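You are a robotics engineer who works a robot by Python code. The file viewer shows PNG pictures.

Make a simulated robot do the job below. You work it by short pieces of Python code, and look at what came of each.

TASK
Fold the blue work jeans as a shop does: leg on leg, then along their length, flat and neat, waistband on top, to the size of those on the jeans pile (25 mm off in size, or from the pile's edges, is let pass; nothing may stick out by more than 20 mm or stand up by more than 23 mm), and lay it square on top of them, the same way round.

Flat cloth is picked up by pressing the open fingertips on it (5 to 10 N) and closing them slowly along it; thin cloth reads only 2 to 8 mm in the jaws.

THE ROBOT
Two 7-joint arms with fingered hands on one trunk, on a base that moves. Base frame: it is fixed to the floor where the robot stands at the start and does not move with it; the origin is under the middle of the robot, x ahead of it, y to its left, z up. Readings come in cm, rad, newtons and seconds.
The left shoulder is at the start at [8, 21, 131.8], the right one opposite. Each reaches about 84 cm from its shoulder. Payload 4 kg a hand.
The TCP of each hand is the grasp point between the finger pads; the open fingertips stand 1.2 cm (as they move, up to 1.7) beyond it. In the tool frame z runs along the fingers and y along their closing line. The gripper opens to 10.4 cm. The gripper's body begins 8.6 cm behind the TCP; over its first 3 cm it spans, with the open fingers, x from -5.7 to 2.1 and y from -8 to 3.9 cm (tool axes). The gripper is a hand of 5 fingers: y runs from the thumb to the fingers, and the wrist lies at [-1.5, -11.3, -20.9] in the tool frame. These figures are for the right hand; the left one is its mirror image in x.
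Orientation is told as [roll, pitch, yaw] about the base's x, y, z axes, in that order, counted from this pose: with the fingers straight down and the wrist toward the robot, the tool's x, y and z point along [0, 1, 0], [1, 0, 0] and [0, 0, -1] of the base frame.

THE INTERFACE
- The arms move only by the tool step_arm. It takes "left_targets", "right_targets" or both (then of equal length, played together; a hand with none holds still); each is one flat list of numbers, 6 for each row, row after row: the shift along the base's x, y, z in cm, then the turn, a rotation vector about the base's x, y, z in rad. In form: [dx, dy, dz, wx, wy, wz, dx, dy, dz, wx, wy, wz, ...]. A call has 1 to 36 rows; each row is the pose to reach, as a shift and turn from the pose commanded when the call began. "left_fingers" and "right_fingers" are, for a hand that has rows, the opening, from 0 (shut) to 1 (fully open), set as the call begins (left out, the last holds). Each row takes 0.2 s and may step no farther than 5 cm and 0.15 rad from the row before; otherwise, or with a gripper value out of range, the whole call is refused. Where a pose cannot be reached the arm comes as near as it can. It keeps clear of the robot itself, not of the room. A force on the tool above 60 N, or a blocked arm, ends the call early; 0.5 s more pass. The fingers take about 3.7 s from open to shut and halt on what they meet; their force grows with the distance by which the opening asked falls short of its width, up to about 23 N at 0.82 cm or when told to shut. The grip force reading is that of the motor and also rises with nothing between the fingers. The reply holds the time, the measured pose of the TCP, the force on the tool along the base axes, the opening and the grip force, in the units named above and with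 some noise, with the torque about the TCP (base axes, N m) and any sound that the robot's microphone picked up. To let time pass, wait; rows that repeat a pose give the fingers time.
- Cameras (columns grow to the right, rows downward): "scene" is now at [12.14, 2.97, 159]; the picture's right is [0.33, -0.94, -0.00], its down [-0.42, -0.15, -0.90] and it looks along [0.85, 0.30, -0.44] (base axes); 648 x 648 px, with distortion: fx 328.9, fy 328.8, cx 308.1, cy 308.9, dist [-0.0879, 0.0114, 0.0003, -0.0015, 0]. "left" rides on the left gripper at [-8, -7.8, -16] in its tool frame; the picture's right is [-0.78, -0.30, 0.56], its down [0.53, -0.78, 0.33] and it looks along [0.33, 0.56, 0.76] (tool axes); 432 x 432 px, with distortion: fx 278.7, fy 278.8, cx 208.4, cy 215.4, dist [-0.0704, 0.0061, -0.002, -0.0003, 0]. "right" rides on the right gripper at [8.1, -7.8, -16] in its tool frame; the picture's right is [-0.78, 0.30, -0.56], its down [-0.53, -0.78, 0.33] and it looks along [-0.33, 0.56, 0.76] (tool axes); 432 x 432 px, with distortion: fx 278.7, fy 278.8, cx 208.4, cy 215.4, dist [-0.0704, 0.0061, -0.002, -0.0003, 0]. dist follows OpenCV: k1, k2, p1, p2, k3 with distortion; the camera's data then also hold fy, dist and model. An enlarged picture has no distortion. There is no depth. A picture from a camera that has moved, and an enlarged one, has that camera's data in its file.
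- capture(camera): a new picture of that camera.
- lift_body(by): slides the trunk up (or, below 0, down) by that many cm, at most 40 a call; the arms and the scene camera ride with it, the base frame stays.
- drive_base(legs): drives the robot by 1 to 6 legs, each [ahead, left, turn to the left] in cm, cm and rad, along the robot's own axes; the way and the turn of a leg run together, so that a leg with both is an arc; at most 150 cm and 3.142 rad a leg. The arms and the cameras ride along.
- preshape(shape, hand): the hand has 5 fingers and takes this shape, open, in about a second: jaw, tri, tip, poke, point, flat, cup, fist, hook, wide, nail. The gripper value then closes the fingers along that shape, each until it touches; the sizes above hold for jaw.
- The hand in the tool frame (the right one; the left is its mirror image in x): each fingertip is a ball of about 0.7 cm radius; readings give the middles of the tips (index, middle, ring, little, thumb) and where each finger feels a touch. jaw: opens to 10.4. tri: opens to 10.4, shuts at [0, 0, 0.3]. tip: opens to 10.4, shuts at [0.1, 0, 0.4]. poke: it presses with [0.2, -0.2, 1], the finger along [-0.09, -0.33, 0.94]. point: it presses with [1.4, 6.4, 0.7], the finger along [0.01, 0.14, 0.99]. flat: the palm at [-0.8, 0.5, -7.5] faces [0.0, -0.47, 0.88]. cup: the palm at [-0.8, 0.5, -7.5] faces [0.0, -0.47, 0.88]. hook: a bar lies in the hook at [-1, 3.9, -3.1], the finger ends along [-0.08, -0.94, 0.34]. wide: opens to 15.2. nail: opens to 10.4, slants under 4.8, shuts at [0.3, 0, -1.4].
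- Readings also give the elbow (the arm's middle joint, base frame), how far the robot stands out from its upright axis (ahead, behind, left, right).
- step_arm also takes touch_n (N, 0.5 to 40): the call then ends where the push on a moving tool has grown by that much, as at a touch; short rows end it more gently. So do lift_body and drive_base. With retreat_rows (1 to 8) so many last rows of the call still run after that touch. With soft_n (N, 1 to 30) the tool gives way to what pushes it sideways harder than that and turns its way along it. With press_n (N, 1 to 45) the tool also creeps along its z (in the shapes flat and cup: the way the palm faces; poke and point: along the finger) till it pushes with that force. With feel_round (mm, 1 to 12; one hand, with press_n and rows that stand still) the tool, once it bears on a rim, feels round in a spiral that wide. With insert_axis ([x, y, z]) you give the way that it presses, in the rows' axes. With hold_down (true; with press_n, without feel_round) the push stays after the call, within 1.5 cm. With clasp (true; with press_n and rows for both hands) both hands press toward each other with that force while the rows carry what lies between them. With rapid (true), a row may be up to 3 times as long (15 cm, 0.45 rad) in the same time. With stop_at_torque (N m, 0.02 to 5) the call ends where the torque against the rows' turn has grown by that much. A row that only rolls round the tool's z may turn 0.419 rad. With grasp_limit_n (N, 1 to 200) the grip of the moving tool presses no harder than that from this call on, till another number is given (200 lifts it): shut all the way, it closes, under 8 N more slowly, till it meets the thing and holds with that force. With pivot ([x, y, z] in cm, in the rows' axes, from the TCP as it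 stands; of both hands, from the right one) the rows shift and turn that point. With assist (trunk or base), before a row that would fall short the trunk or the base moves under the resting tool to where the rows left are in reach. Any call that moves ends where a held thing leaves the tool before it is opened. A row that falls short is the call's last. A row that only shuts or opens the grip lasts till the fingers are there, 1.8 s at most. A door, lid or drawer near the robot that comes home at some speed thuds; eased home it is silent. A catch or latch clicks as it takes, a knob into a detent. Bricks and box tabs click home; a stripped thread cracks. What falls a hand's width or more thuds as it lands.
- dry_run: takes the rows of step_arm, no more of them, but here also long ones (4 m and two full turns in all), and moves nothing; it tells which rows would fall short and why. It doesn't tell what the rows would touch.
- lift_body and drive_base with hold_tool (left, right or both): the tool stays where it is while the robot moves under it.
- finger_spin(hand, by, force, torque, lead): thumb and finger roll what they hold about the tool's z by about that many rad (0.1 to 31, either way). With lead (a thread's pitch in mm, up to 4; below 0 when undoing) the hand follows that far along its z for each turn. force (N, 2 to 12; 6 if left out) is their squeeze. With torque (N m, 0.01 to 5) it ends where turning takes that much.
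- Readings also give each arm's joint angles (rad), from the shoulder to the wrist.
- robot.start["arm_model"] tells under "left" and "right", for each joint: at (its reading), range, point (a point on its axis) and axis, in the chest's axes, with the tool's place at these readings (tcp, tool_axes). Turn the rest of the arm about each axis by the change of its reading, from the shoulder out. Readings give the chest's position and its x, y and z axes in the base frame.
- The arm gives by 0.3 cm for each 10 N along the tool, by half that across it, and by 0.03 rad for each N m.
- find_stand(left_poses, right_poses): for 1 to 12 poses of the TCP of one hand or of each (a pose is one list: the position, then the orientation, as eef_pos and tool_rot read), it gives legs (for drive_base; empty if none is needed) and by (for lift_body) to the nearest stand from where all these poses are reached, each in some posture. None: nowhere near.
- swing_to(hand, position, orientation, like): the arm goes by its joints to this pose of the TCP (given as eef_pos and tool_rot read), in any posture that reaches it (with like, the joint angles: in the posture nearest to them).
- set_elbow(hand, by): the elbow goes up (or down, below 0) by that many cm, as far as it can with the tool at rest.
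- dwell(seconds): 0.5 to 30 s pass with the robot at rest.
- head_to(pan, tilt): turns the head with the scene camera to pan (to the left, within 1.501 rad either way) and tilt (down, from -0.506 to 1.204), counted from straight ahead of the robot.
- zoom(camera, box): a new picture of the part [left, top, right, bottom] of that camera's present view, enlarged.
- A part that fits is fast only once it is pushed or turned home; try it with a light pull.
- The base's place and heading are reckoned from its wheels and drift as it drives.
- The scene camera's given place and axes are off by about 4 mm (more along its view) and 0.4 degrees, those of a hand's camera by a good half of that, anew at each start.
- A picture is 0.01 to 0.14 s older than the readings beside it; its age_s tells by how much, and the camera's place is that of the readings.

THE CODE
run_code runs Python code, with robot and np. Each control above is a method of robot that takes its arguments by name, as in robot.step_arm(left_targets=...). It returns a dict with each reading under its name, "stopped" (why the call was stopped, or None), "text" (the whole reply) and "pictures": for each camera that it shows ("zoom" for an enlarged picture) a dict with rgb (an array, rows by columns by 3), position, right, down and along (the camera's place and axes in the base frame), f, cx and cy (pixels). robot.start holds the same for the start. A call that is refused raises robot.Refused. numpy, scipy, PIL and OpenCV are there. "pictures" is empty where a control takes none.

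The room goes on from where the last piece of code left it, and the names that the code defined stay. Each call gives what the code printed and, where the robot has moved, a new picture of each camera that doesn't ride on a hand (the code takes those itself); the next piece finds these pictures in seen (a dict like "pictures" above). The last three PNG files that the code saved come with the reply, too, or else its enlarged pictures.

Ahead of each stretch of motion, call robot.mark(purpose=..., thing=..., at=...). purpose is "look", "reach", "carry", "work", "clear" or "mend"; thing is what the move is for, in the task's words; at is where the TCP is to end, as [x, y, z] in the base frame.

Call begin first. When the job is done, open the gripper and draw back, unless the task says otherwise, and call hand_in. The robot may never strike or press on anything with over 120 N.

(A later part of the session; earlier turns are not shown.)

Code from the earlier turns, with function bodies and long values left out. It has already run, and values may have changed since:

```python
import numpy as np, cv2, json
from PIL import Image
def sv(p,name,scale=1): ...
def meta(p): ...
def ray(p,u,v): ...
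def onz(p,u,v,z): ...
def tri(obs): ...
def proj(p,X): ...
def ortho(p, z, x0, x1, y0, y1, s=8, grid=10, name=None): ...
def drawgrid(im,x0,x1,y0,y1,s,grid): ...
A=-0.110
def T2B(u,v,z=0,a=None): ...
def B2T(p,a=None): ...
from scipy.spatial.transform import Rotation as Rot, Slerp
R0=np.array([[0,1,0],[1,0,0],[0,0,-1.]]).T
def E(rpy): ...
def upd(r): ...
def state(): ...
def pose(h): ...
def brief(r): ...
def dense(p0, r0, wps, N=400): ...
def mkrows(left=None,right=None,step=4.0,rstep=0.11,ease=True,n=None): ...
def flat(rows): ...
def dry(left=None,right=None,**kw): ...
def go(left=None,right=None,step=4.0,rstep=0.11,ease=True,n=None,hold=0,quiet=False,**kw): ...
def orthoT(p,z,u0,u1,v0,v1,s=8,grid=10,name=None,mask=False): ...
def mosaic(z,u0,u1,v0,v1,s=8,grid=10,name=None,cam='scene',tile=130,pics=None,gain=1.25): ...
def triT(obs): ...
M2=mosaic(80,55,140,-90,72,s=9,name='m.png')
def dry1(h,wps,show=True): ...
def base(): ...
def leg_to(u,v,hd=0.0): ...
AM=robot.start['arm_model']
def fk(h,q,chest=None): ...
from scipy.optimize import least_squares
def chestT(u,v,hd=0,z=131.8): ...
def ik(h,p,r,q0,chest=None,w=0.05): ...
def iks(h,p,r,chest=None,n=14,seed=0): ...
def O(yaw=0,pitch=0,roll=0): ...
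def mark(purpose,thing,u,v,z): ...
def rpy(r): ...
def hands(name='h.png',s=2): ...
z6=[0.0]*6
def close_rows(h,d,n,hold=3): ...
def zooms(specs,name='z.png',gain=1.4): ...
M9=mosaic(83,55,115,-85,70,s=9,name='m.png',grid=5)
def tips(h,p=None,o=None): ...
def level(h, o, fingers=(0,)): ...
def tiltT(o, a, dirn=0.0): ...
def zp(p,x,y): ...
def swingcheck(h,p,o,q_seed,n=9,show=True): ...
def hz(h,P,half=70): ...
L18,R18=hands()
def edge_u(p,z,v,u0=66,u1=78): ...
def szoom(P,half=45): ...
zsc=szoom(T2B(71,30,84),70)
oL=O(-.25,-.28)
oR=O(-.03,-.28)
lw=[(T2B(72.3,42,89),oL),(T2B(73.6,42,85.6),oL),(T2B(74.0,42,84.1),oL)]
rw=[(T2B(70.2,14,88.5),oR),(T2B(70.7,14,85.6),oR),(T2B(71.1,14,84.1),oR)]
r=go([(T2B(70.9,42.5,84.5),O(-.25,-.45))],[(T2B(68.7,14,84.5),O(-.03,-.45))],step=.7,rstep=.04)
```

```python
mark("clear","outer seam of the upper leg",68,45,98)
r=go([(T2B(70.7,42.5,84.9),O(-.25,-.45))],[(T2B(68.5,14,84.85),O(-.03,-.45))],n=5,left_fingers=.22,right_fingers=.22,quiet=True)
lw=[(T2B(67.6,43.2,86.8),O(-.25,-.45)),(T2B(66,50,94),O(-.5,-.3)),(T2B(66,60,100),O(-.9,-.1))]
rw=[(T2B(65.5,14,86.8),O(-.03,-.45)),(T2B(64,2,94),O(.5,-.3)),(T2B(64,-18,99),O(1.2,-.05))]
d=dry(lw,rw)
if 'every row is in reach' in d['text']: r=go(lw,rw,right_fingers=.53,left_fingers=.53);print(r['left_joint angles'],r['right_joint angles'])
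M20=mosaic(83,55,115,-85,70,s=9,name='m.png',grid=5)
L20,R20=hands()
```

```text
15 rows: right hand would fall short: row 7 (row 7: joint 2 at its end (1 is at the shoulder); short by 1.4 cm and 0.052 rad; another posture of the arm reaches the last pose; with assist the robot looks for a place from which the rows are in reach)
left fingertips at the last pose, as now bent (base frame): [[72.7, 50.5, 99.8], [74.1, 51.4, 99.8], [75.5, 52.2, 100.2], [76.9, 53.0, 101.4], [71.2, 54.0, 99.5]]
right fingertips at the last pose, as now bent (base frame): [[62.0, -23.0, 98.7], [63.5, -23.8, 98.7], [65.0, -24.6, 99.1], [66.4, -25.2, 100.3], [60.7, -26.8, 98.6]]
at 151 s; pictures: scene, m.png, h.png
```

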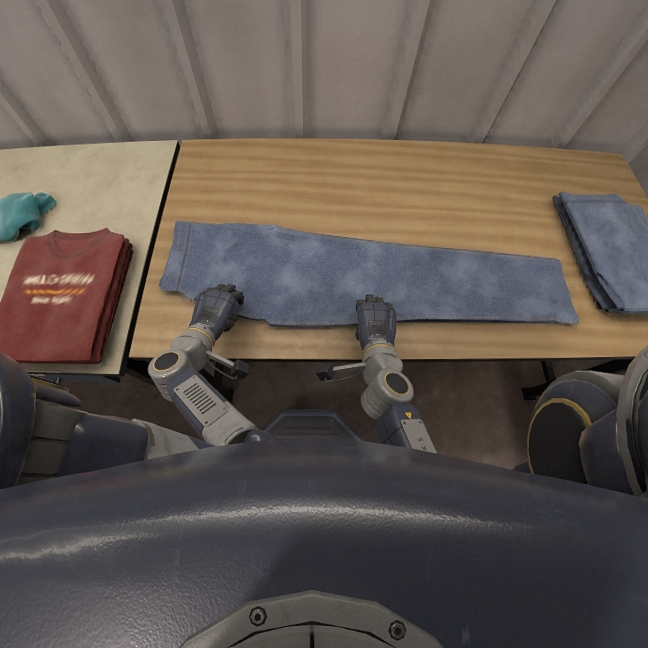

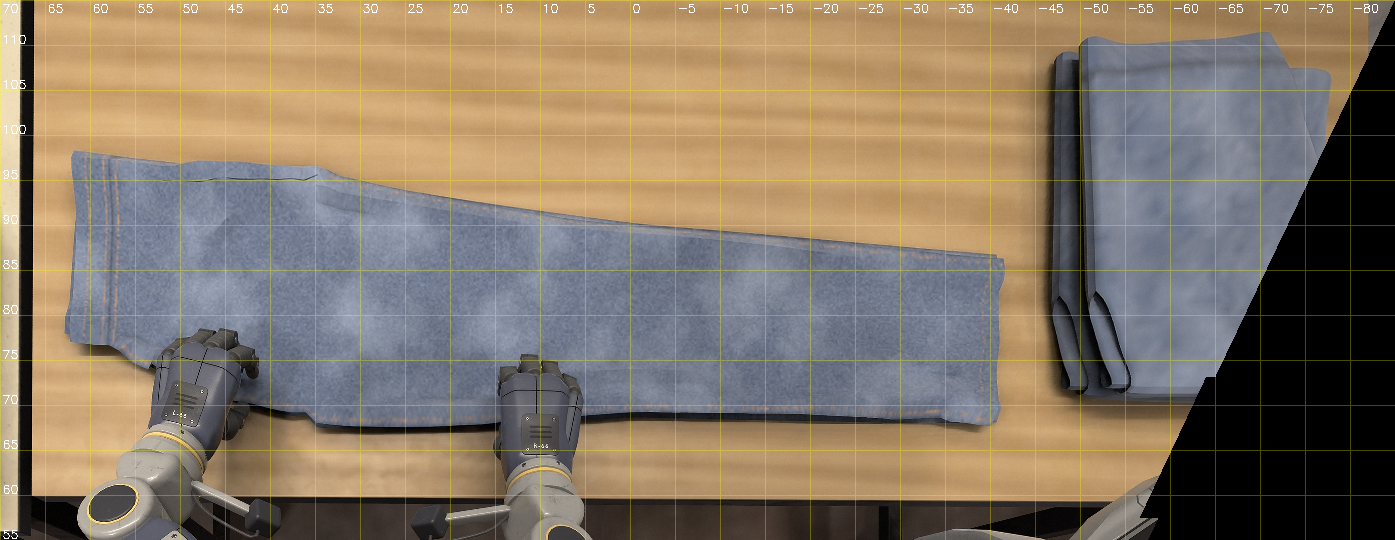

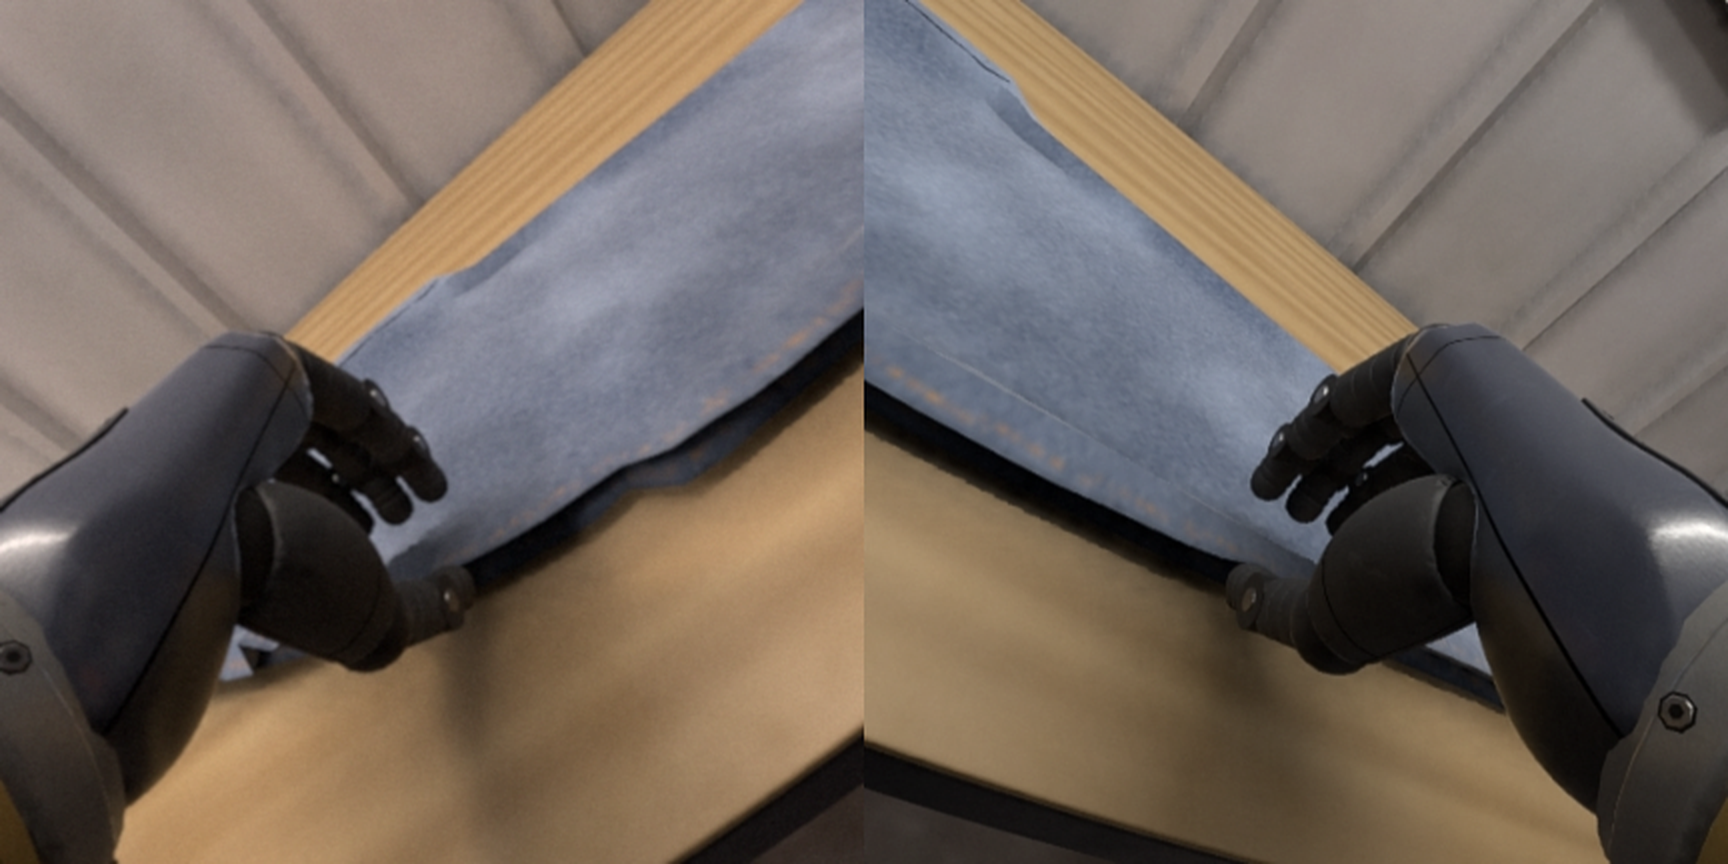

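```python
def findz(views,pts,z0):
    return None
# features read in the z=83 / z=84 top views, turned back into rays
def obsT(p,u,v,z):
    a,b=proj(p,T2B(u,v,z));return (p,float(a),float(b))
F={'top far-left':[(M2[0],110.2,-49.3,84),(M9[0],110.9,-50.6,83),(M20[0],110.9,-50.9,83)],
   'top far-right':[(M2[0],110.9,-68.3,84),(M9[0],111.3,-70.4,83),(M20[0],111.4,-71.0,83)],
   'top crotch':[(M2[0],82.4,-49.6,84),(M9[0],82.5,-51.2,83),(M20[0],82.6,-51.8,83)],
   'low crotch':[(M2[0],80.7,-46.7,84),(M9[0],82.0,-47.9,83),(M20[0],82.1,-47.5,83)],
   'far-right 2nd':[(M2[0],106.4,-75.1,84),(M9[0],106.9,-77.1,83),(M20[0],107.0,-77.8,83)]}
for k,o in F.items(): print(k,triT([obsT(*x) for x in o]))
def pathik(h,path,chest,q0):
    lo,hi=np.array(AM[h]['range']).T;q=np.array(q0,float);out=[]
    for p,o in path:
        q,e=ik(h,p,o,q,chest);pts=fk(h,q,chest)[2]
        out.append((q.copy(),e,float(np.min(np.minimum(q-lo,hi-q))),B2T(pts[3]),B2T(pts[5])))
    return out
def showpath(h,path,chest,q0):
    for (p,o),(q,e,m,el,wr) in zip(path,pathik(h,path,chest,q0)): print(B2T(p).round(0),q.round(2),'err',round(e,2),'m',round(m,2),'elb',el.round(0),'wr',wr.round(0))
hp=[(T2B(77.3,v,z),O(np.pi/2,pt)) for v,z,pt in [(-36,83.6,0),(-30,92,0),(-20,103,.15),(-8,111,.4),(3,103,.7),(12,94,.95),(19,86.5,1.15)]]
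for ch in [(44,14,0,120),(42,10,0,125)]:
    print(ch);showpath('right',hp,chestT(*ch),[1.2,0.7,-1,1.2,1.1,-1.3,-1.5])
```

```text
top far-left (array([108.78, -48.67,  85.1 ]), [0.1, 0.15, 0.06])
top far-right (array([107.84, -66.31,  86.41]), [0.21, 0.22, 0.11])
top crotch (array([ 80.76, -48.56,  85.89]), [0.22, 0.17, 0.1])
low crotch (array([ 82.15, -47.82,  82.7 ]), [0.25, 0.26, 0.13])
far-right 2nd (array([104.04, -73.3 ,  85.99]), [0.2, 0.13, 0.1])
(44, 14, 0, 120)
[ 77. -36.  84.] [ 1.45  1.02 -1.17  0.98  1.46 -1.89 -2.06] err 0.0 m 0.11 elb [ 53. -32. 104.] wr [ 79. -47. 105.]
[ 77. -30.  92.] [ 1.52  1.05 -1.14  1.35  1.61 -1.99 -1.71] err 0.0 m 0.02 elb [ 51. -33. 104.] wr [ 79. -41. 113.]
[ 77. -20. 103.] [ 1.41  1.23 -1.05  1.77  1.82 -1.97 -1.13] err 0.0 m 0.03 elb [ 54. -35. 109.] wr [ 79. -28. 125.]
[ 77.  -8. 111.] [ 1.02  1.61 -1.    1.93  1.98 -1.88 -0.52] err 0.0 m 0.13 elb [ 66. -33. 120.] wr [ 79. -10. 135.]
[ 77.   3. 103.] [ 0.46  1.63 -1.37  1.91  1.69 -1.79 -0.1 ] err 0.0 m 0.21 elb [ 78. -22. 121.] wr [ 79.   8. 126.]
[77. 12. 94.] [-0.05  1.49 -1.65  1.54  1.5  -1.79  0.03] err 0.0 m 0.22 elb [ 82.  -7. 118.] wr [ 79.  22. 115.]
[77. 19. 86.] [-0.47  1.34 -1.76  1.    1.44 -1.79 -0.07] err 0.0 m 0.21 elb [ 79.   5. 114.] wr [ 79.  33. 105.]
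(42, 10, 0, 125)
[ 77. -36.  84.] [ 1.38  0.88 -1.12  0.99  1.33 -1.82 -2.05] err 0.0 m 0.19 elb [ 52. -33. 105.] wr [ 79. -47. 105.]
[ 77. -30.  92.] [ 1.43  0.86 -1.09  1.37  1.42 -1.95 -1.7 ] err 0.0 m 0.06 elb [ 51. -33. 105.] wr [ 79. -41. 113.]
[ 77. -20. 103.] [ 1.27  1.   -1.03  1.81  1.57 -1.99 -1.1 ] err 0.0 m 0.02 elb [ 55. -35. 108.] wr [ 79. -28. 125.]
[ 77.  -8. 111.] [ 0.79  1.35 -0.99  1.94  1.68 -1.97 -0.44] err 0.0 m 0.04 elb [ 69. -33. 117.] wr [ 79. -10. 135.]
[ 77.   3. 103.] [ 0.28  1.33 -1.32  1.78  1.38 -1.91 -0.13] err 0.0 m 0.1 elb [ 77. -21. 118.] wr [ 79.   8. 126.]
[77. 12. 94.] [-0.18  1.25 -1.51  1.3   1.22 -1.85 -0.09] err 0.0 m 0.16 elb [ 78.  -8. 116.] wr [ 79.  22. 115.]
[77. 19. 86.] [-0.69  1.19 -1.55  0.56  1.2  -1.75 -0.28] err 0.0 m 0.26 elb [ 72.   5. 114.] wr [ 79.  33. 105.]
at 151 s; pictures: none, as the robot has not moved
```

```python
def rel(wps,u,v,hd=0.0,dz=0.0):
    # poses meant for a stand (u,v,hd, trunk +dz), mapped to the present stand for a dry run
    bu,bv,bh=base();Rz=Rot.from_euler('z',bh-hd)
    return [(Rz.apply(np.array(p)-T2B(u,v))+T2B(bu,bv)-[0,0,dz],Rz*o) for p,o in wps]
def dryw(left=None,right=None,sub=1):
    d={}
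    for h,w in(('left',left),('right',right)):
        if w is None: continue
        p0,r0=pose(h);d[h+'_targets']=np.array([np.r_[np.array(p)-p0,(r*r0.inv()).as_rotvec()] for p,r in w])
    if len(d)==2:
        n=max(len(v) for v in d.values());d={k:np.vstack([v]+[v[-1:]]*(n-len(v))) for k,v in d.items()}
    t=robot.dry_run(**flat(d))['text'];return ' | '.join(l for l in t.split('\n') if 'fingertips' not in l)
rw=[(T2B(65.8,14,86.8),O(-.03,-.45)),(T2B(68,8,94),O(.3,-.25)),(T2B(72,-6,98),O(1.0,-.05)),(T2B(70,-14,98),O(1.4,0))]
print(dryw(None,rw))
for st in [(42,10,0,0),(44,8,0,0),(40,0,0,0),(46,12,0,0),(46,12,0,-5),(48,12,0,0),(50,12,0,0)]:
    print(st,dryw(None,rw+rel(hp,*st))[:330])
```

```text
every row is in reach
(42, 10, 0, 0) right hand would fall short: row 8, 9, 10, 11 (row 8: joint 1, 2 at its end (1 is at the shoulder); short by 8.2 cm and 0.14 rad; another posture of the arm reaches the last pose; with assist the robot looks for a place from which the rows are in reach)
(44, 8, 0, 0) right hand would fall short: row 8, 9, 10, 11 (row 8: joint 1, 2 at its end (1 is at the shoulder); short by 8.0 cm and 0.14 rad; another posture of the arm reaches the last pose; with assist the robot looks for a place from which the rows are in reach)
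(40, 0, 0, 0) right hand would fall short: row 7, 8, 9, 10, 11 (row 7: joint 1, 2 at its end (1 is at the shoulder); short by 2.6 cm and 0.035 rad; no clear posture reaches the last pose from here; it does with the base 7.1 cm ahead and 7.1 to the left and the trunk moved by -15.0; with assist the robot looks for a place from which the rows a
(46, 12, 0, 0) right hand would fall short: row 8, 9, 10, 11 (row 8: joint 1, 2 at its end (1 is at the shoulder); short by 4.3 cm and 0.07 rad; another posture of the arm reaches the last pose; with assist the robot looks for a place from which the rows are in reach)
(46, 12, 0, -5) right hand would fall short: row 8, 9, 10, 11 (row 8: joint 1, 2 at its end (1 is at the shoulder); short by 6.5 cm and 0.122 rad; another posture of the arm reaches the last pose; with assist the robot looks for a place from which the rows are in reach)
(48, 12, 0, 0) right hand would fall short: row 8, 9, 10, 11 (row 8: joint 1, 2 at its end (1 is at the shoulder); short by 3.3 cm and 0.052 rad; another posture of the arm reaches the last pose; with assist the robot looks for a place from which the rows are in reach)
(50, 12, 0, 0) right hand would fall short: row 8, 9, 10, 11 (row 8: joint 1, 2 at its end (1 is at the shoulder); short by 2.5 cm and 0.035 rad; the last pose is in reach with the trunk moved by -5.0 cm; with assist the robot looks for a place from which the rows are in reach)
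at 151 s; pictures: scene
```

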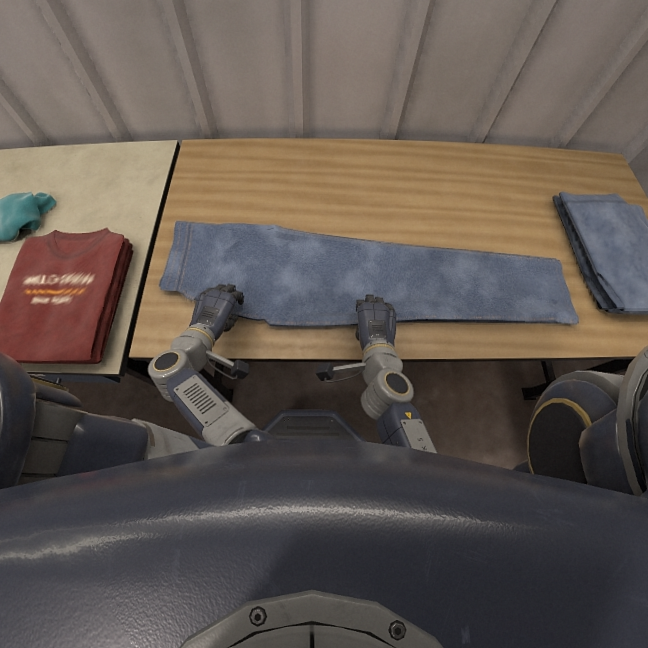

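```python
def ikm(h,p,r,q0,chest=None,wm=0.6):
    lo,hi=np.array(AM[h]['range']).T;Rt=r.as_matrix()@R0;q0=np.clip(q0,lo+.03,hi-.03)
    def f(q):
        t,ax,_=fk(h,q,chest);m=np.minimum(q-lo,hi-q)
        return np.r_[10*(t-p),300*Rot.from_matrix(ax@Rt.T).as_rotvec(),0.25*(q-q0),wm*np.maximum(0,0.7-m)**2*10]
    s=least_squares(f,q0,bounds=(lo+.01,hi-.01),max_nfev=60);return s.x,float(np.linalg.norm(s.fun[:6])/10)
def showm(h,path,chest,q0,verbose=True):
    lo,hi=np.array(AM[h]['range']).T;q=np.array(q0,float);res=[]
    for p,o in path:
        q,e=ikm(h,p,o,q,chest);pts=fk(h,q,chest)[2];m=np.minimum(q-lo,hi-q);res.append((round(float(m.min()),2),int(m.argmin())+1,round(e,1)))
        if verbose: print(B2T(p).round(0),q.round(2),'err',round(e,2),'m',res[-1][:2],'elb',B2T(pts[3]).round(0),'wr',B2T(pts[5]).round(0))
    return res
qs=[1.2,0.9,-1.3,1.2,1.2,-1.4,-1.5]
for ch in [(42,10,0,125),(44,14,0,125),(46,12,0,131.8),(48,14,0,131.8),(46,14,0,122),(42,-5,0,131.8),(42,28,0,131.8)]:
    print(ch,showm('right',hp,chestT(*ch),qs,False))
showm('right',hp,chestT(46,13,0,126),qs);
```

```text
(42, 10, 0, 125) [(0.47, 1, 0.0), (0.42, 1, 0.0), (0.43, 1, 0.0), (0.44, 2, 0.0), (0.47, 6, 0.0), (0.52, 6, 0.0), (0.4, 6, 0.0)]
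(44, 14, 0, 125) [(0.46, 1, 0.0), (0.37, 1, 0.0), (0.31, 1, 0.0), (0.43, 6, 0.0), (0.47, 6, 0.0), (0.53, 6, 0.0), (0.44, 6, 0.0)]
(46, 12, 0, 131.8) [(0.42, 1, 0.0), (0.35, 1, 0.0), (0.34, 1, 0.0), (0.43, 4, 0.0), (0.59, 6, 0.0), (0.57, 6, 0.0), (0.5, 6, 0.0)]
(48, 14, 0, 131.8) [(0.41, 1, 0.0), (0.3, 1, 0.0), (0.28, 1, 0.0), (0.36, 4, 0.0), (0.52, 4, 0.0), (0.57, 6, 0.0), (0.51, 6, 0.0)]
(46, 14, 0, 122) [(0.38, 1, 0.0), (0.3, 1, 0.0), (0.24, 1, 0.0), (0.38, 6, 0.0), (0.41, 6, 0.0), (0.49, 6, 0.0), (0.43, 6, 0.0)]
(42, -5, 0, 131.8) [(0.41, 1, 0.0), (0.51, 1, 0.0), (0.6, 4, 0.0), (0.58, 2, 0.0), (0.58, 6, 0.0), (0.26, 4, 0.0), (0.01, 4, 8.9)]
(42, 28, 0, 131.8) [(0.01, 4, 6.0), (0.11, 4, 0.1), (0.4, 1, 0.0), (0.42, 1, 0.0), (0.59, 4, 0.0), (0.54, 3, 0.0), (0.5, 6, 0.0)]
[ 77. -36.  84.] [ 1.47  1.32 -2.04  0.95  2.21 -1.41 -2.25] err 0.0 m (0.4, 1) elb [ 55. -37. 120.] wr [ 79. -47. 105.]
[ 77. -30.  92.] [ 1.54  1.59 -2.09  1.37  2.36 -1.29 -2.04] err 0.0 m (0.32, 1) elb [ 53. -38. 128.] wr [ 79. -41. 113.]
[ 77. -20. 103.] [ 1.61  1.68 -1.68  1.88  2.14 -1.33 -1.41] err 0.0 m (0.26, 1) elb [ 51. -38. 130.] wr [ 79. -28. 125.]
[ 77.  -8. 111.] [ 1.16  1.71 -1.27  2.09  1.98 -1.55 -0.58] err 0.0 m (0.45, 2) elb [ 64. -36. 130.] wr [ 79. -10. 135.]
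[ 77.   3. 103.] [ 0.43  1.68 -1.63  1.98  1.65 -1.52 -0.03] err 0.0 m (0.48, 6) elb [ 80. -22. 130.] wr [ 79.   8. 126.]
[77. 12. 94.] [-0.17  1.59 -1.98  1.52  1.65 -1.46  0.09] err 0.0 m (0.54, 6) elb [ 84.  -5. 127.] wr [ 79.  22. 115.]
[77. 19. 86.] [-0.61  1.35 -2.06  0.88  1.69 -1.56 -0.06] err 0.0 m (0.45, 6) elb [ 79.   7. 120.] wr [ 79.  33. 105.]
at 151 s; pictures: none, as the robot has not moved
```

```python
mark("clear","jeans folded leg on leg",70,-3,99)
lw=[(T2B(67.6,43.2,86.8),O(-.25,-.45)),(T2B(66,52,96),O(-.4,-.3)),(T2B(61,64,102),O(-.6,-.15)),(T2B(55,73,104),O(-.7,-.1))]
rw=[(T2B(65.8,14,86.8),O(-.03,-.45)),(T2B(67,10,93),O(.2,-.3)),(T2B(69,4,98),O(.5,-.15)),(T2B(70,-3,101),O(.8,-.05))]
d=dry(lw,rw)
if 'every row is in reach' in d['text']: r=go(lw,rw,right_fingers=.53,left_fingers=.53);print(r['left_joint angles'],r['right_joint angles'])
M20=mosaic(83,55,115,-85,70,s=9,name='m.png',grid=5)
L20,R20=hands()
(pS,oS),=rel([(T2B(77.3,-35,98),O(np.pi/2))],46,12)
qS=swingcheck('right',pS,oS,[1.45,1.3,-1.7,1.7,2.0,-1.5,-1.6],n=11)
```

```text
13 rows: left hand would fall short: row 11, 12, 13 (row 11: joint 1, 6 at its end (1 is at the shoulder); short by 2.2 cm and 0.017 rad; another posture of the arm reaches the last pose; with assist the robot looks for a place from which the rows are in reach)
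left fingertips at the last pose, as now bent (base frame): [[63.5, 64.7, 103.8], [64.8, 65.9, 103.8], [66.0, 67.0, 104.2], [67.2, 68.0, 105.4], [61.4, 67.9, 103.5]]
right fingertips at the last pose, as now bent (base frame): [[70.3, -9.1, 100.7], [71.4, -10.4, 100.7], [72.5, -11.7, 101.1], [73.5, -12.8, 102.3], [67.7, -12.0, 100.6]]
[ 1.64  1.32 -1.71  1.24  1.97 -1.61 -1.97] 0.0
[68.3 14.2 85. ] [-0.   -0.46 -0.14] elb [ 21.   7. 108.] wr [49. 13. 99.] minz 84.1
[74.6 12.9 86.2] [-0.02 -0.45 -0.21] elb [ 26.   8. 105.] wr [ 55.  14. 100.] minz 85.3
[79.6 11.3 87.2] [-0.06 -0.4  -0.19] elb [ 31.   7. 103.] wr [ 61.  12. 102.] minz 86.2
[83.4  9.4 87.9] [-0.12 -0.31 -0.07] elb [ 37.   5. 102.] wr [ 66.  10. 104.] minz 87.0
[85.7  6.8 88.5] [-0.19 -0.2   0.1 ] elb [ 41.   1. 102.] wr [ 70.   6. 107.] minz 87.6
[86.   3.2 88.9] [-0.25 -0.07  0.33] elb [ 44.  -4. 104.] wr [ 73.   1. 109.] minz 88.0
[84.3 -1.5 89.3] [-0.26  0.08  0.57] elb [ 45.  -9. 106.] wr [ 74.  -5. 111.] minz 88.3
[80.6 -6.8 89.9] [-0.2   0.19  0.84] elb [ 45. -14. 110.] wr [ 74. -11. 112.] minz 88.9
[ 75.2 -12.3  91.3] [-0.09  0.22  1.1 ] elb [ 42. -19. 114.] wr [ 73. -18. 114.] minz 90.3
[ 68.7 -17.2  93.9] [-0.01  0.15  1.32] elb [ 39. -22. 119.] wr [ 69. -25. 116.] minz 92.9
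[ 61.9 -21.   98. ] [0.   0.   1.46] elb [ 35. -24. 125.] wr [ 63. -32. 119.] minz 97.0
at 151 s; pictures: scene, m.png, h.png
```

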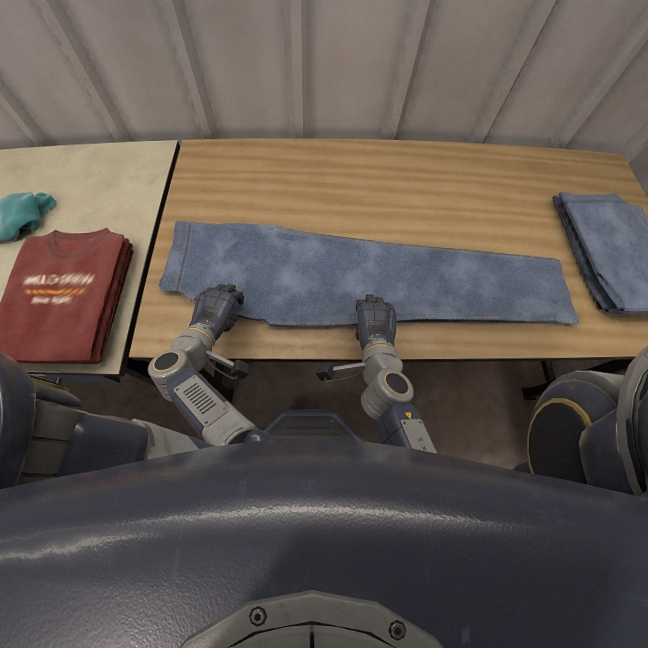

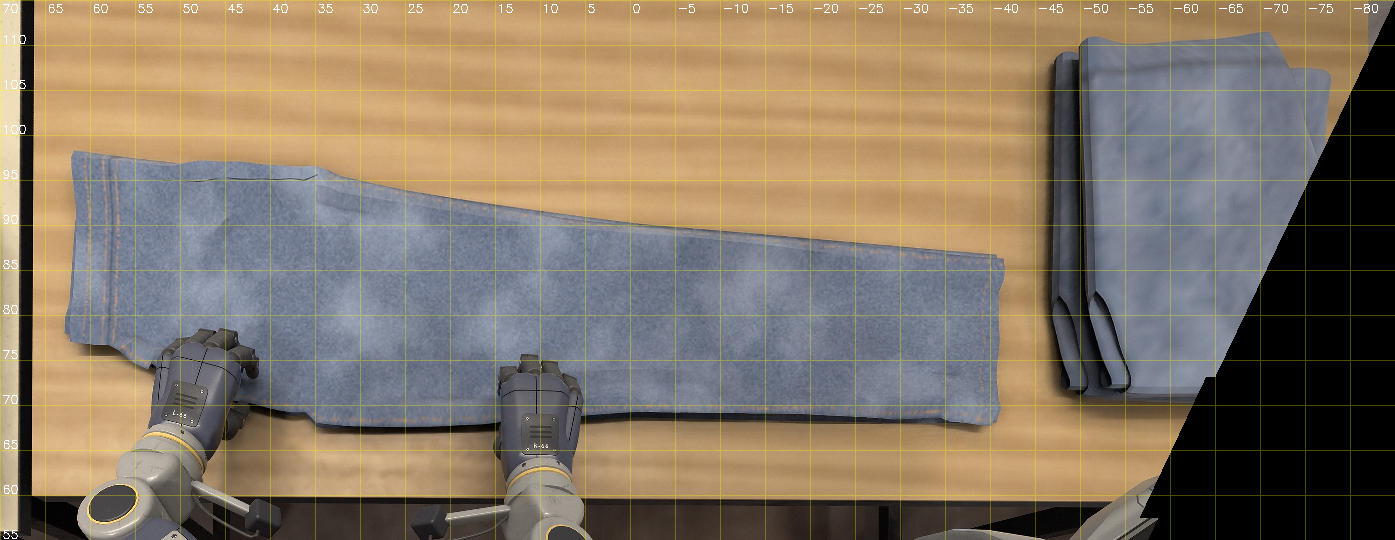

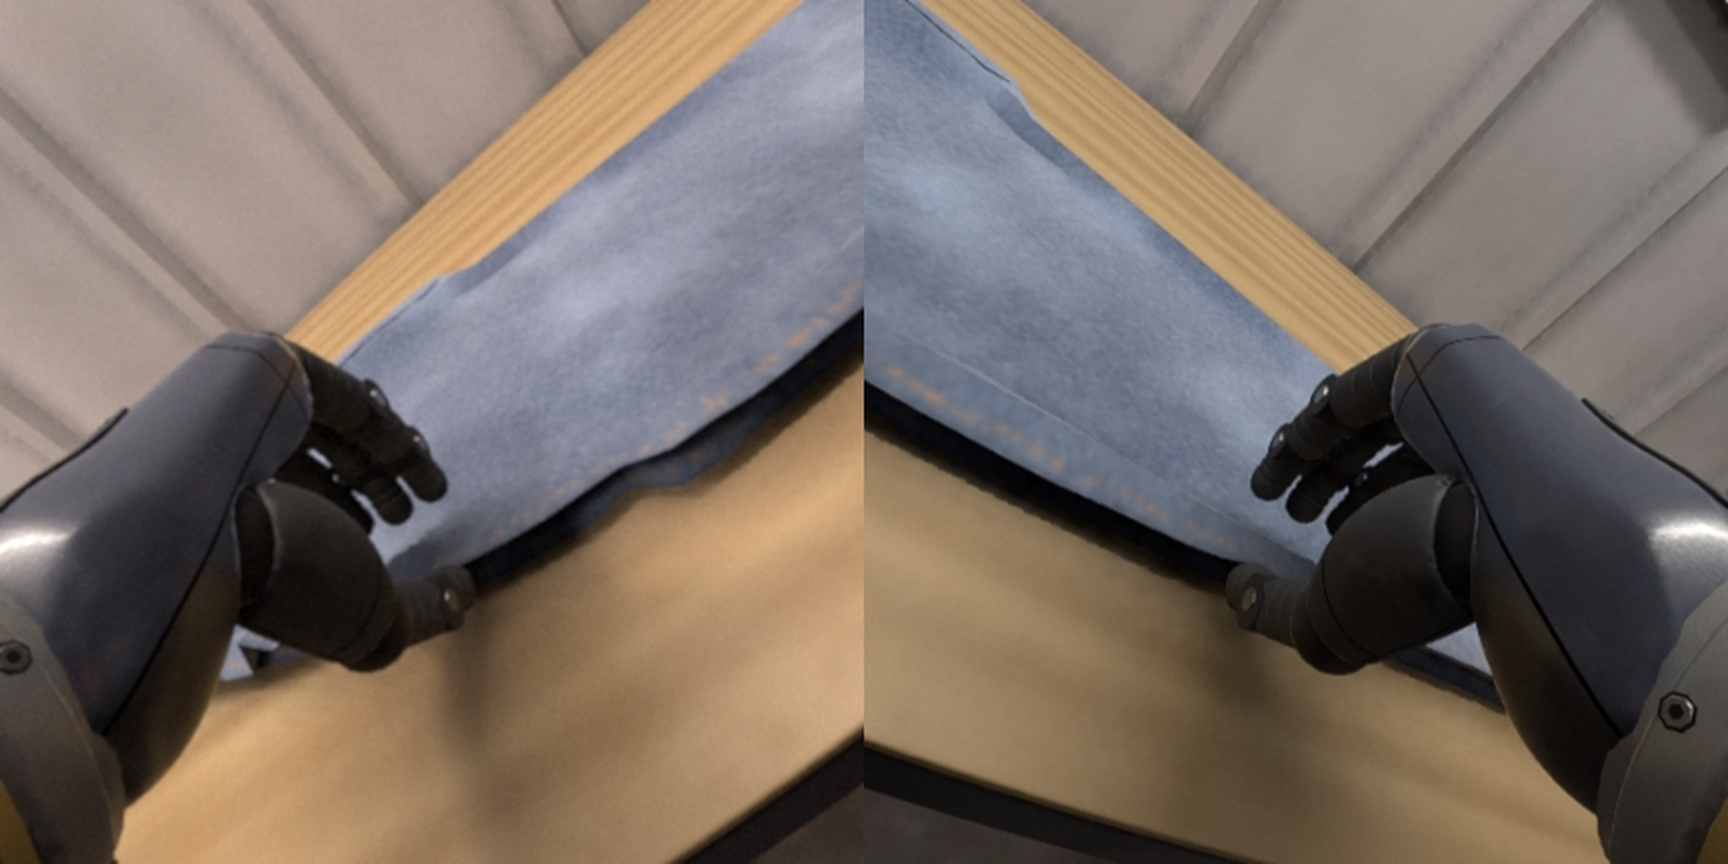

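```python
lw=[(T2B(67.6,43.2,86.8),O(-.25,-.45)),(T2B(67,47,95),O(-.35,-.3))]
rw=[(T2B(65.8,14,86.8),O(-.03,-.45)),(T2B(66,11,94),O(.15,-.3))]
d=dry(lw,rw)
if 'every row is in reach' in d['text']: r=go(lw,rw,right_fingers=.53,left_fingers=.53);print(r['left_joint angles'],r['right_joint angles'])
qS=swingcheck('right',pS,oS,[1.45,1.3,-1.7,1.7,2.0,-1.5,-1.6],n=9)
(pP,oP),=rel([(T2B(76,60,104),O(-1.4))],46,12)
qP=swingcheck('left',pP,oP,[1.45,1.3,-1.7,1.7,2.0,-1.5,-1.6],n=9)
```

```text
6 rows: every row is in reach
left fingertips at the last pose, as now bent (base frame): [[73.2, 38.0, 95.2], [73.9, 39.5, 95.2], [74.6, 40.9, 95.6], [75.2, 42.4, 96.8], [70.2, 40.1, 94.1]]
right fingertips at the last pose, as now bent (base frame): [[68.7, 4.3, 94.2], [68.8, 2.6, 94.2], [68.7, 0.9, 94.5], [68.6, -0.6, 95.7], [65.0, 3.5, 93.1]]
t 152.4 stopped: None
  left T [67.04 47.   95.02] rot [0.0, -0.3, -0.463] F [0.5, -1.9, -1.3] open 5.37 grip 0.1 elb [ 35.  30. 108.]
  right T [65.98 11.   94.  ] rot [0.005, -0.295, 0.035] F [2.5, -2.5, 0.3] open 5.35 grip 0.1 elb [ 22.  -6. 110.]
  | left joints allow a turn about the tool's z of: [4.887, -0.873]
  | right joints allow a turn about the tool's z of: [1.571, -0.873]
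[1.368, -0.574, -0.504, 2.159, 0.651, -1.398, -1.356] [-0.609, -0.668, 0.199, 2.203, -0.272, -0.663, 0.501]
[ 1.64  1.32 -1.71  1.24  1.97 -1.61 -1.97] 0.0
[65.8 11.1 94.1] [ 0.   -0.3   0.04] elb [ 22.  -6. 110.] wr [ 49.   7. 111.] minz 93.2
[67.7 19.  92.8] [ 0.18 -0.22  0.09] elb [ 26.   0. 105.] wr [ 53.  11. 110.] minz 91.8
[72.1 25.  95.4] [ 0.24 -0.28  0.28] elb [ 32.   4. 103.] wr [ 59.  13. 111.] minz 94.4
[76.8 26.8 98.8] [ 0.15 -0.37  0.57] elb [ 39.   4. 102.] wr [ 66.  12. 114.] minz 97.9
[ 80.3  23.8 100.5] [-0.05 -0.36  0.9 ] elb [ 45.  -0. 103.] wr [ 71.   8. 116.] minz 99.6
[81.8 16.1 99.8] [-0.2  -0.23  1.18] elb [ 48.  -7. 106.] wr [ 75.   2. 118.] minz 98.9
[79.8  4.5 97.9] [-0.21 -0.06  1.37] elb [ 47. -15. 111.] wr [ 76.  -8. 118.] minz 97.0
[73.2 -8.9 96.8] [-0.11  0.02  1.47] elb [ 43. -21. 117.] wr [ 73. -20. 118.] minz 95.8
[ 61.9 -21.   98. ] [0.   0.   1.46] elb [ 35. -24. 125.] wr [ 63. -32. 119.] minz 97.0
[ 1.74  1.4  -1.61  1.33  2.04 -1.64 -1.8 ] 0.0
[66.8 47.1 95.1] [ 0.   -0.3  -0.46] elb [ 34.  30. 108.] wr [ 51.  54. 112.] minz 94.1
[71.9 48.9 98. ] [ 0.16 -0.42 -0.7 ] elb [ 36.  36. 104.] wr [ 55.  58. 112.] minz 97.1
[ 74.7  50.3 100.1] [ 0.32 -0.45 -0.97] elb [ 37.  43. 102.] wr [ 58.  61. 114.] minz 99.3
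[ 75.6  51.7 101.1] [ 0.41 -0.39 -1.2 ] elb [ 38.  51. 102.] wr [ 61.  65. 115.] minz 100.2
[ 74.9  53.9 101. ] [ 0.42 -0.31 -1.38] elb [ 38.  58. 104.] wr [ 63.  68. 116.] minz 100.2
[ 72.7  57.4 100.5] [ 0.35 -0.22 -1.5 ] elb [ 37.  65. 108.] wr [ 64.  72. 118.] minz 99.6
[ 69.5  62.2 100.4] [ 0.25 -0.14 -1.56] elb [ 35.  70. 113.] wr [ 64.  76. 119.] minz 99.4
[ 65.5  67.9 101.4] [ 0.12 -0.07 -1.57] elb [ 34.  74. 120.] wr [ 63.  80. 121.] minz 100.4
[ 61.  74. 104.] [-0.    0.   -1.51] elb [ 32.  76. 127.] wr [ 61.  85. 125.] minz 103.0
at 152 s; pictures: scene
```

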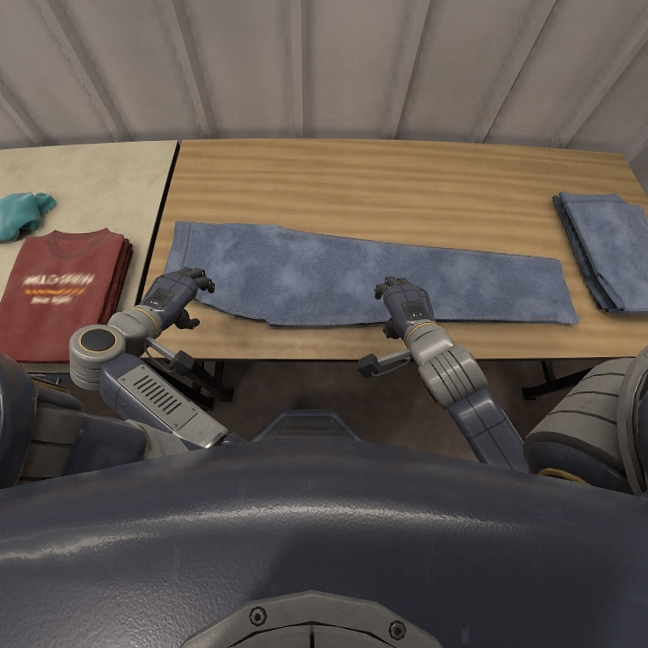

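```python
def swing(h,p,o,q=None):
    kw={} if q is None else {'like':[float(x) for x in q]}
    r=upd(robot.swing_to(hand=h,position=[float(x) for x in p],orientation=rpy(o),**kw));brief(r);print(r[h+'_joint angles']);return r
mark("clear","jeans folded leg on leg",61,74,104)
swing('left',pP,oP,qP)
mark("reach","hems of the jeans",77.3,-35,98)
try:
    swing('right',pS,oS,qS)
    M21=mosaic(83,55,115,-85,70,s=9,name='m.png',grid=5)
    r=upd(robot.drive_base(legs=[leg_to(46,12)]));brief(r);print(base())
    M22=mosaic(83,55,115,-85,70,s=9,name='m2.png',grid=5)
    L22,R22=hands()
except robot.Refused as e: print('refused',e)
```

```text
t 157.3 stopped: None
  left T [ 61.02  74.02 103.97] rot [0.005, 0.0, -1.517] F [1.3, -1.7, -0.9] open 5.37 grip 0.1 elb [ 32.  75. 125.]
  right T [65.96 11.1  93.98] rot [0.004, -0.293, 0.037] F [0.6, -2.7, -0.3] open 5.35 grip 0.1 elb [ 22.  -6. 110.]
[1.749, 1.344, -1.536, 1.347, 1.972, -1.695, -1.777]
t 163.8 stopped: None
  left T [ 61.08  73.91 104.02] rot [0.003, 0.0, -1.517] F [2.3, -1.0, 0.6] open 5.37 grip 0.1 elb [ 32.  75. 125.]
  right T [ 61.91 -20.99  98.06] rot [-0.002, -0.002, 1.454] F [0.6, 0.8, 0.2] open 5.35 grip 0.0 elb [ 35. -24. 126.]
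[1.644, 1.349, -1.749, 1.257, 2.016, -1.581, -1.986]
t 166.0 stopped: None
  left T [ 75.92  59.98 104.06] rot [-0.002, -0.002, -1.51] F [-0.7, -1.8, -0.6] open 5.37 grip 0.0 elb [ 47.  61. 125.]
  right T [ 77.34 -34.88  97.96] rot [-0.002, -0.003, 1.461] F [0.2, -0.7, 3.1] open 5.35 grip 0.1 elb [ 50. -38. 126.]
(np.float64(46.525881031415054), np.float64(11.70829595844815), 0.007000000000000006)
at 166 s; pictures: scene, m.png, m2.png, h.png
```

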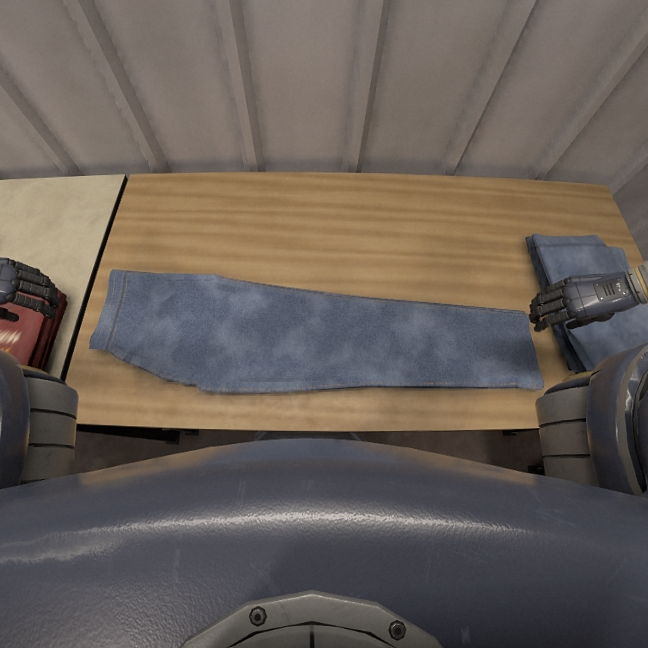

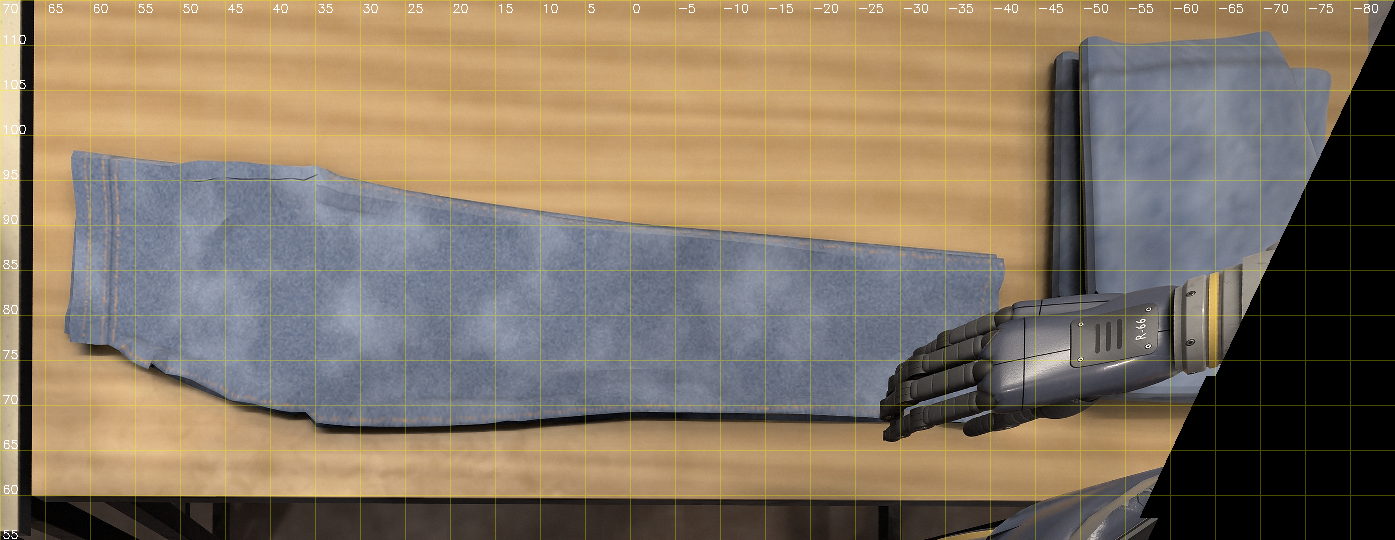

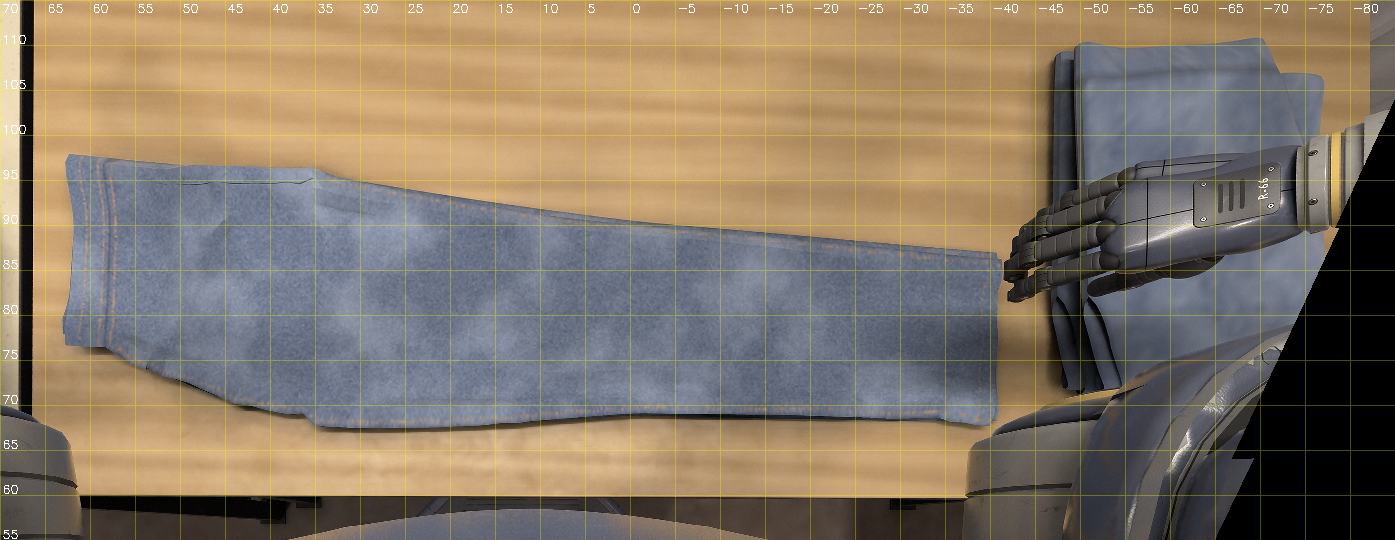

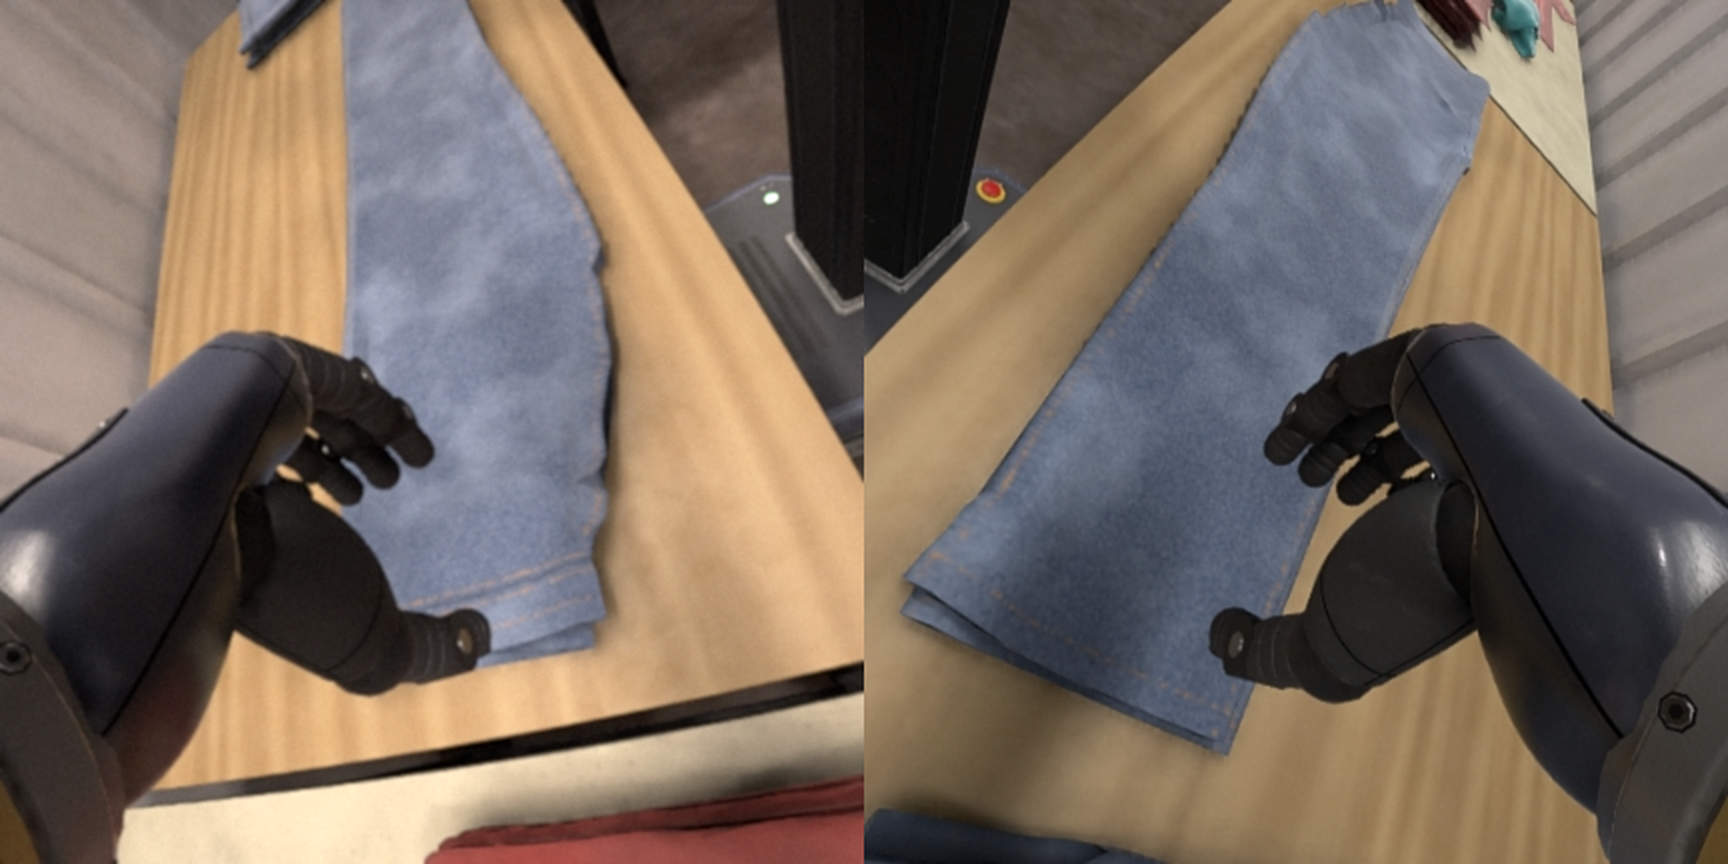

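```python
a=orthoT(L22,82.8,62,102,40,70,s=18,grid=5);b=orthoT(R22,82.8,62,102,-52,-22,s=18,grid=5);Image.fromarray(np.clip(np.hstack([a,b])*1.4,0,255).astype(np.uint8)).save('h2.png')
zooms([('right',[10,250,200,400])],'z1.png',gain=1.7)
hp=[(T2B(77.0,v,z),O(np.pi/2,pt)) for v,z,pt in [(-36.5,83.6,0),(-34,85,0),(-28,92,0),(-20,101,.15),(-10,108,.4),(0,103,.7),(8,94,.95),(14,86.5,1.15),(22,90,1.15)]]
print(dryw(None,hp))
```

```text
every row is in reach
at 166 s; pictures: scene, h2.png, z1.png
```

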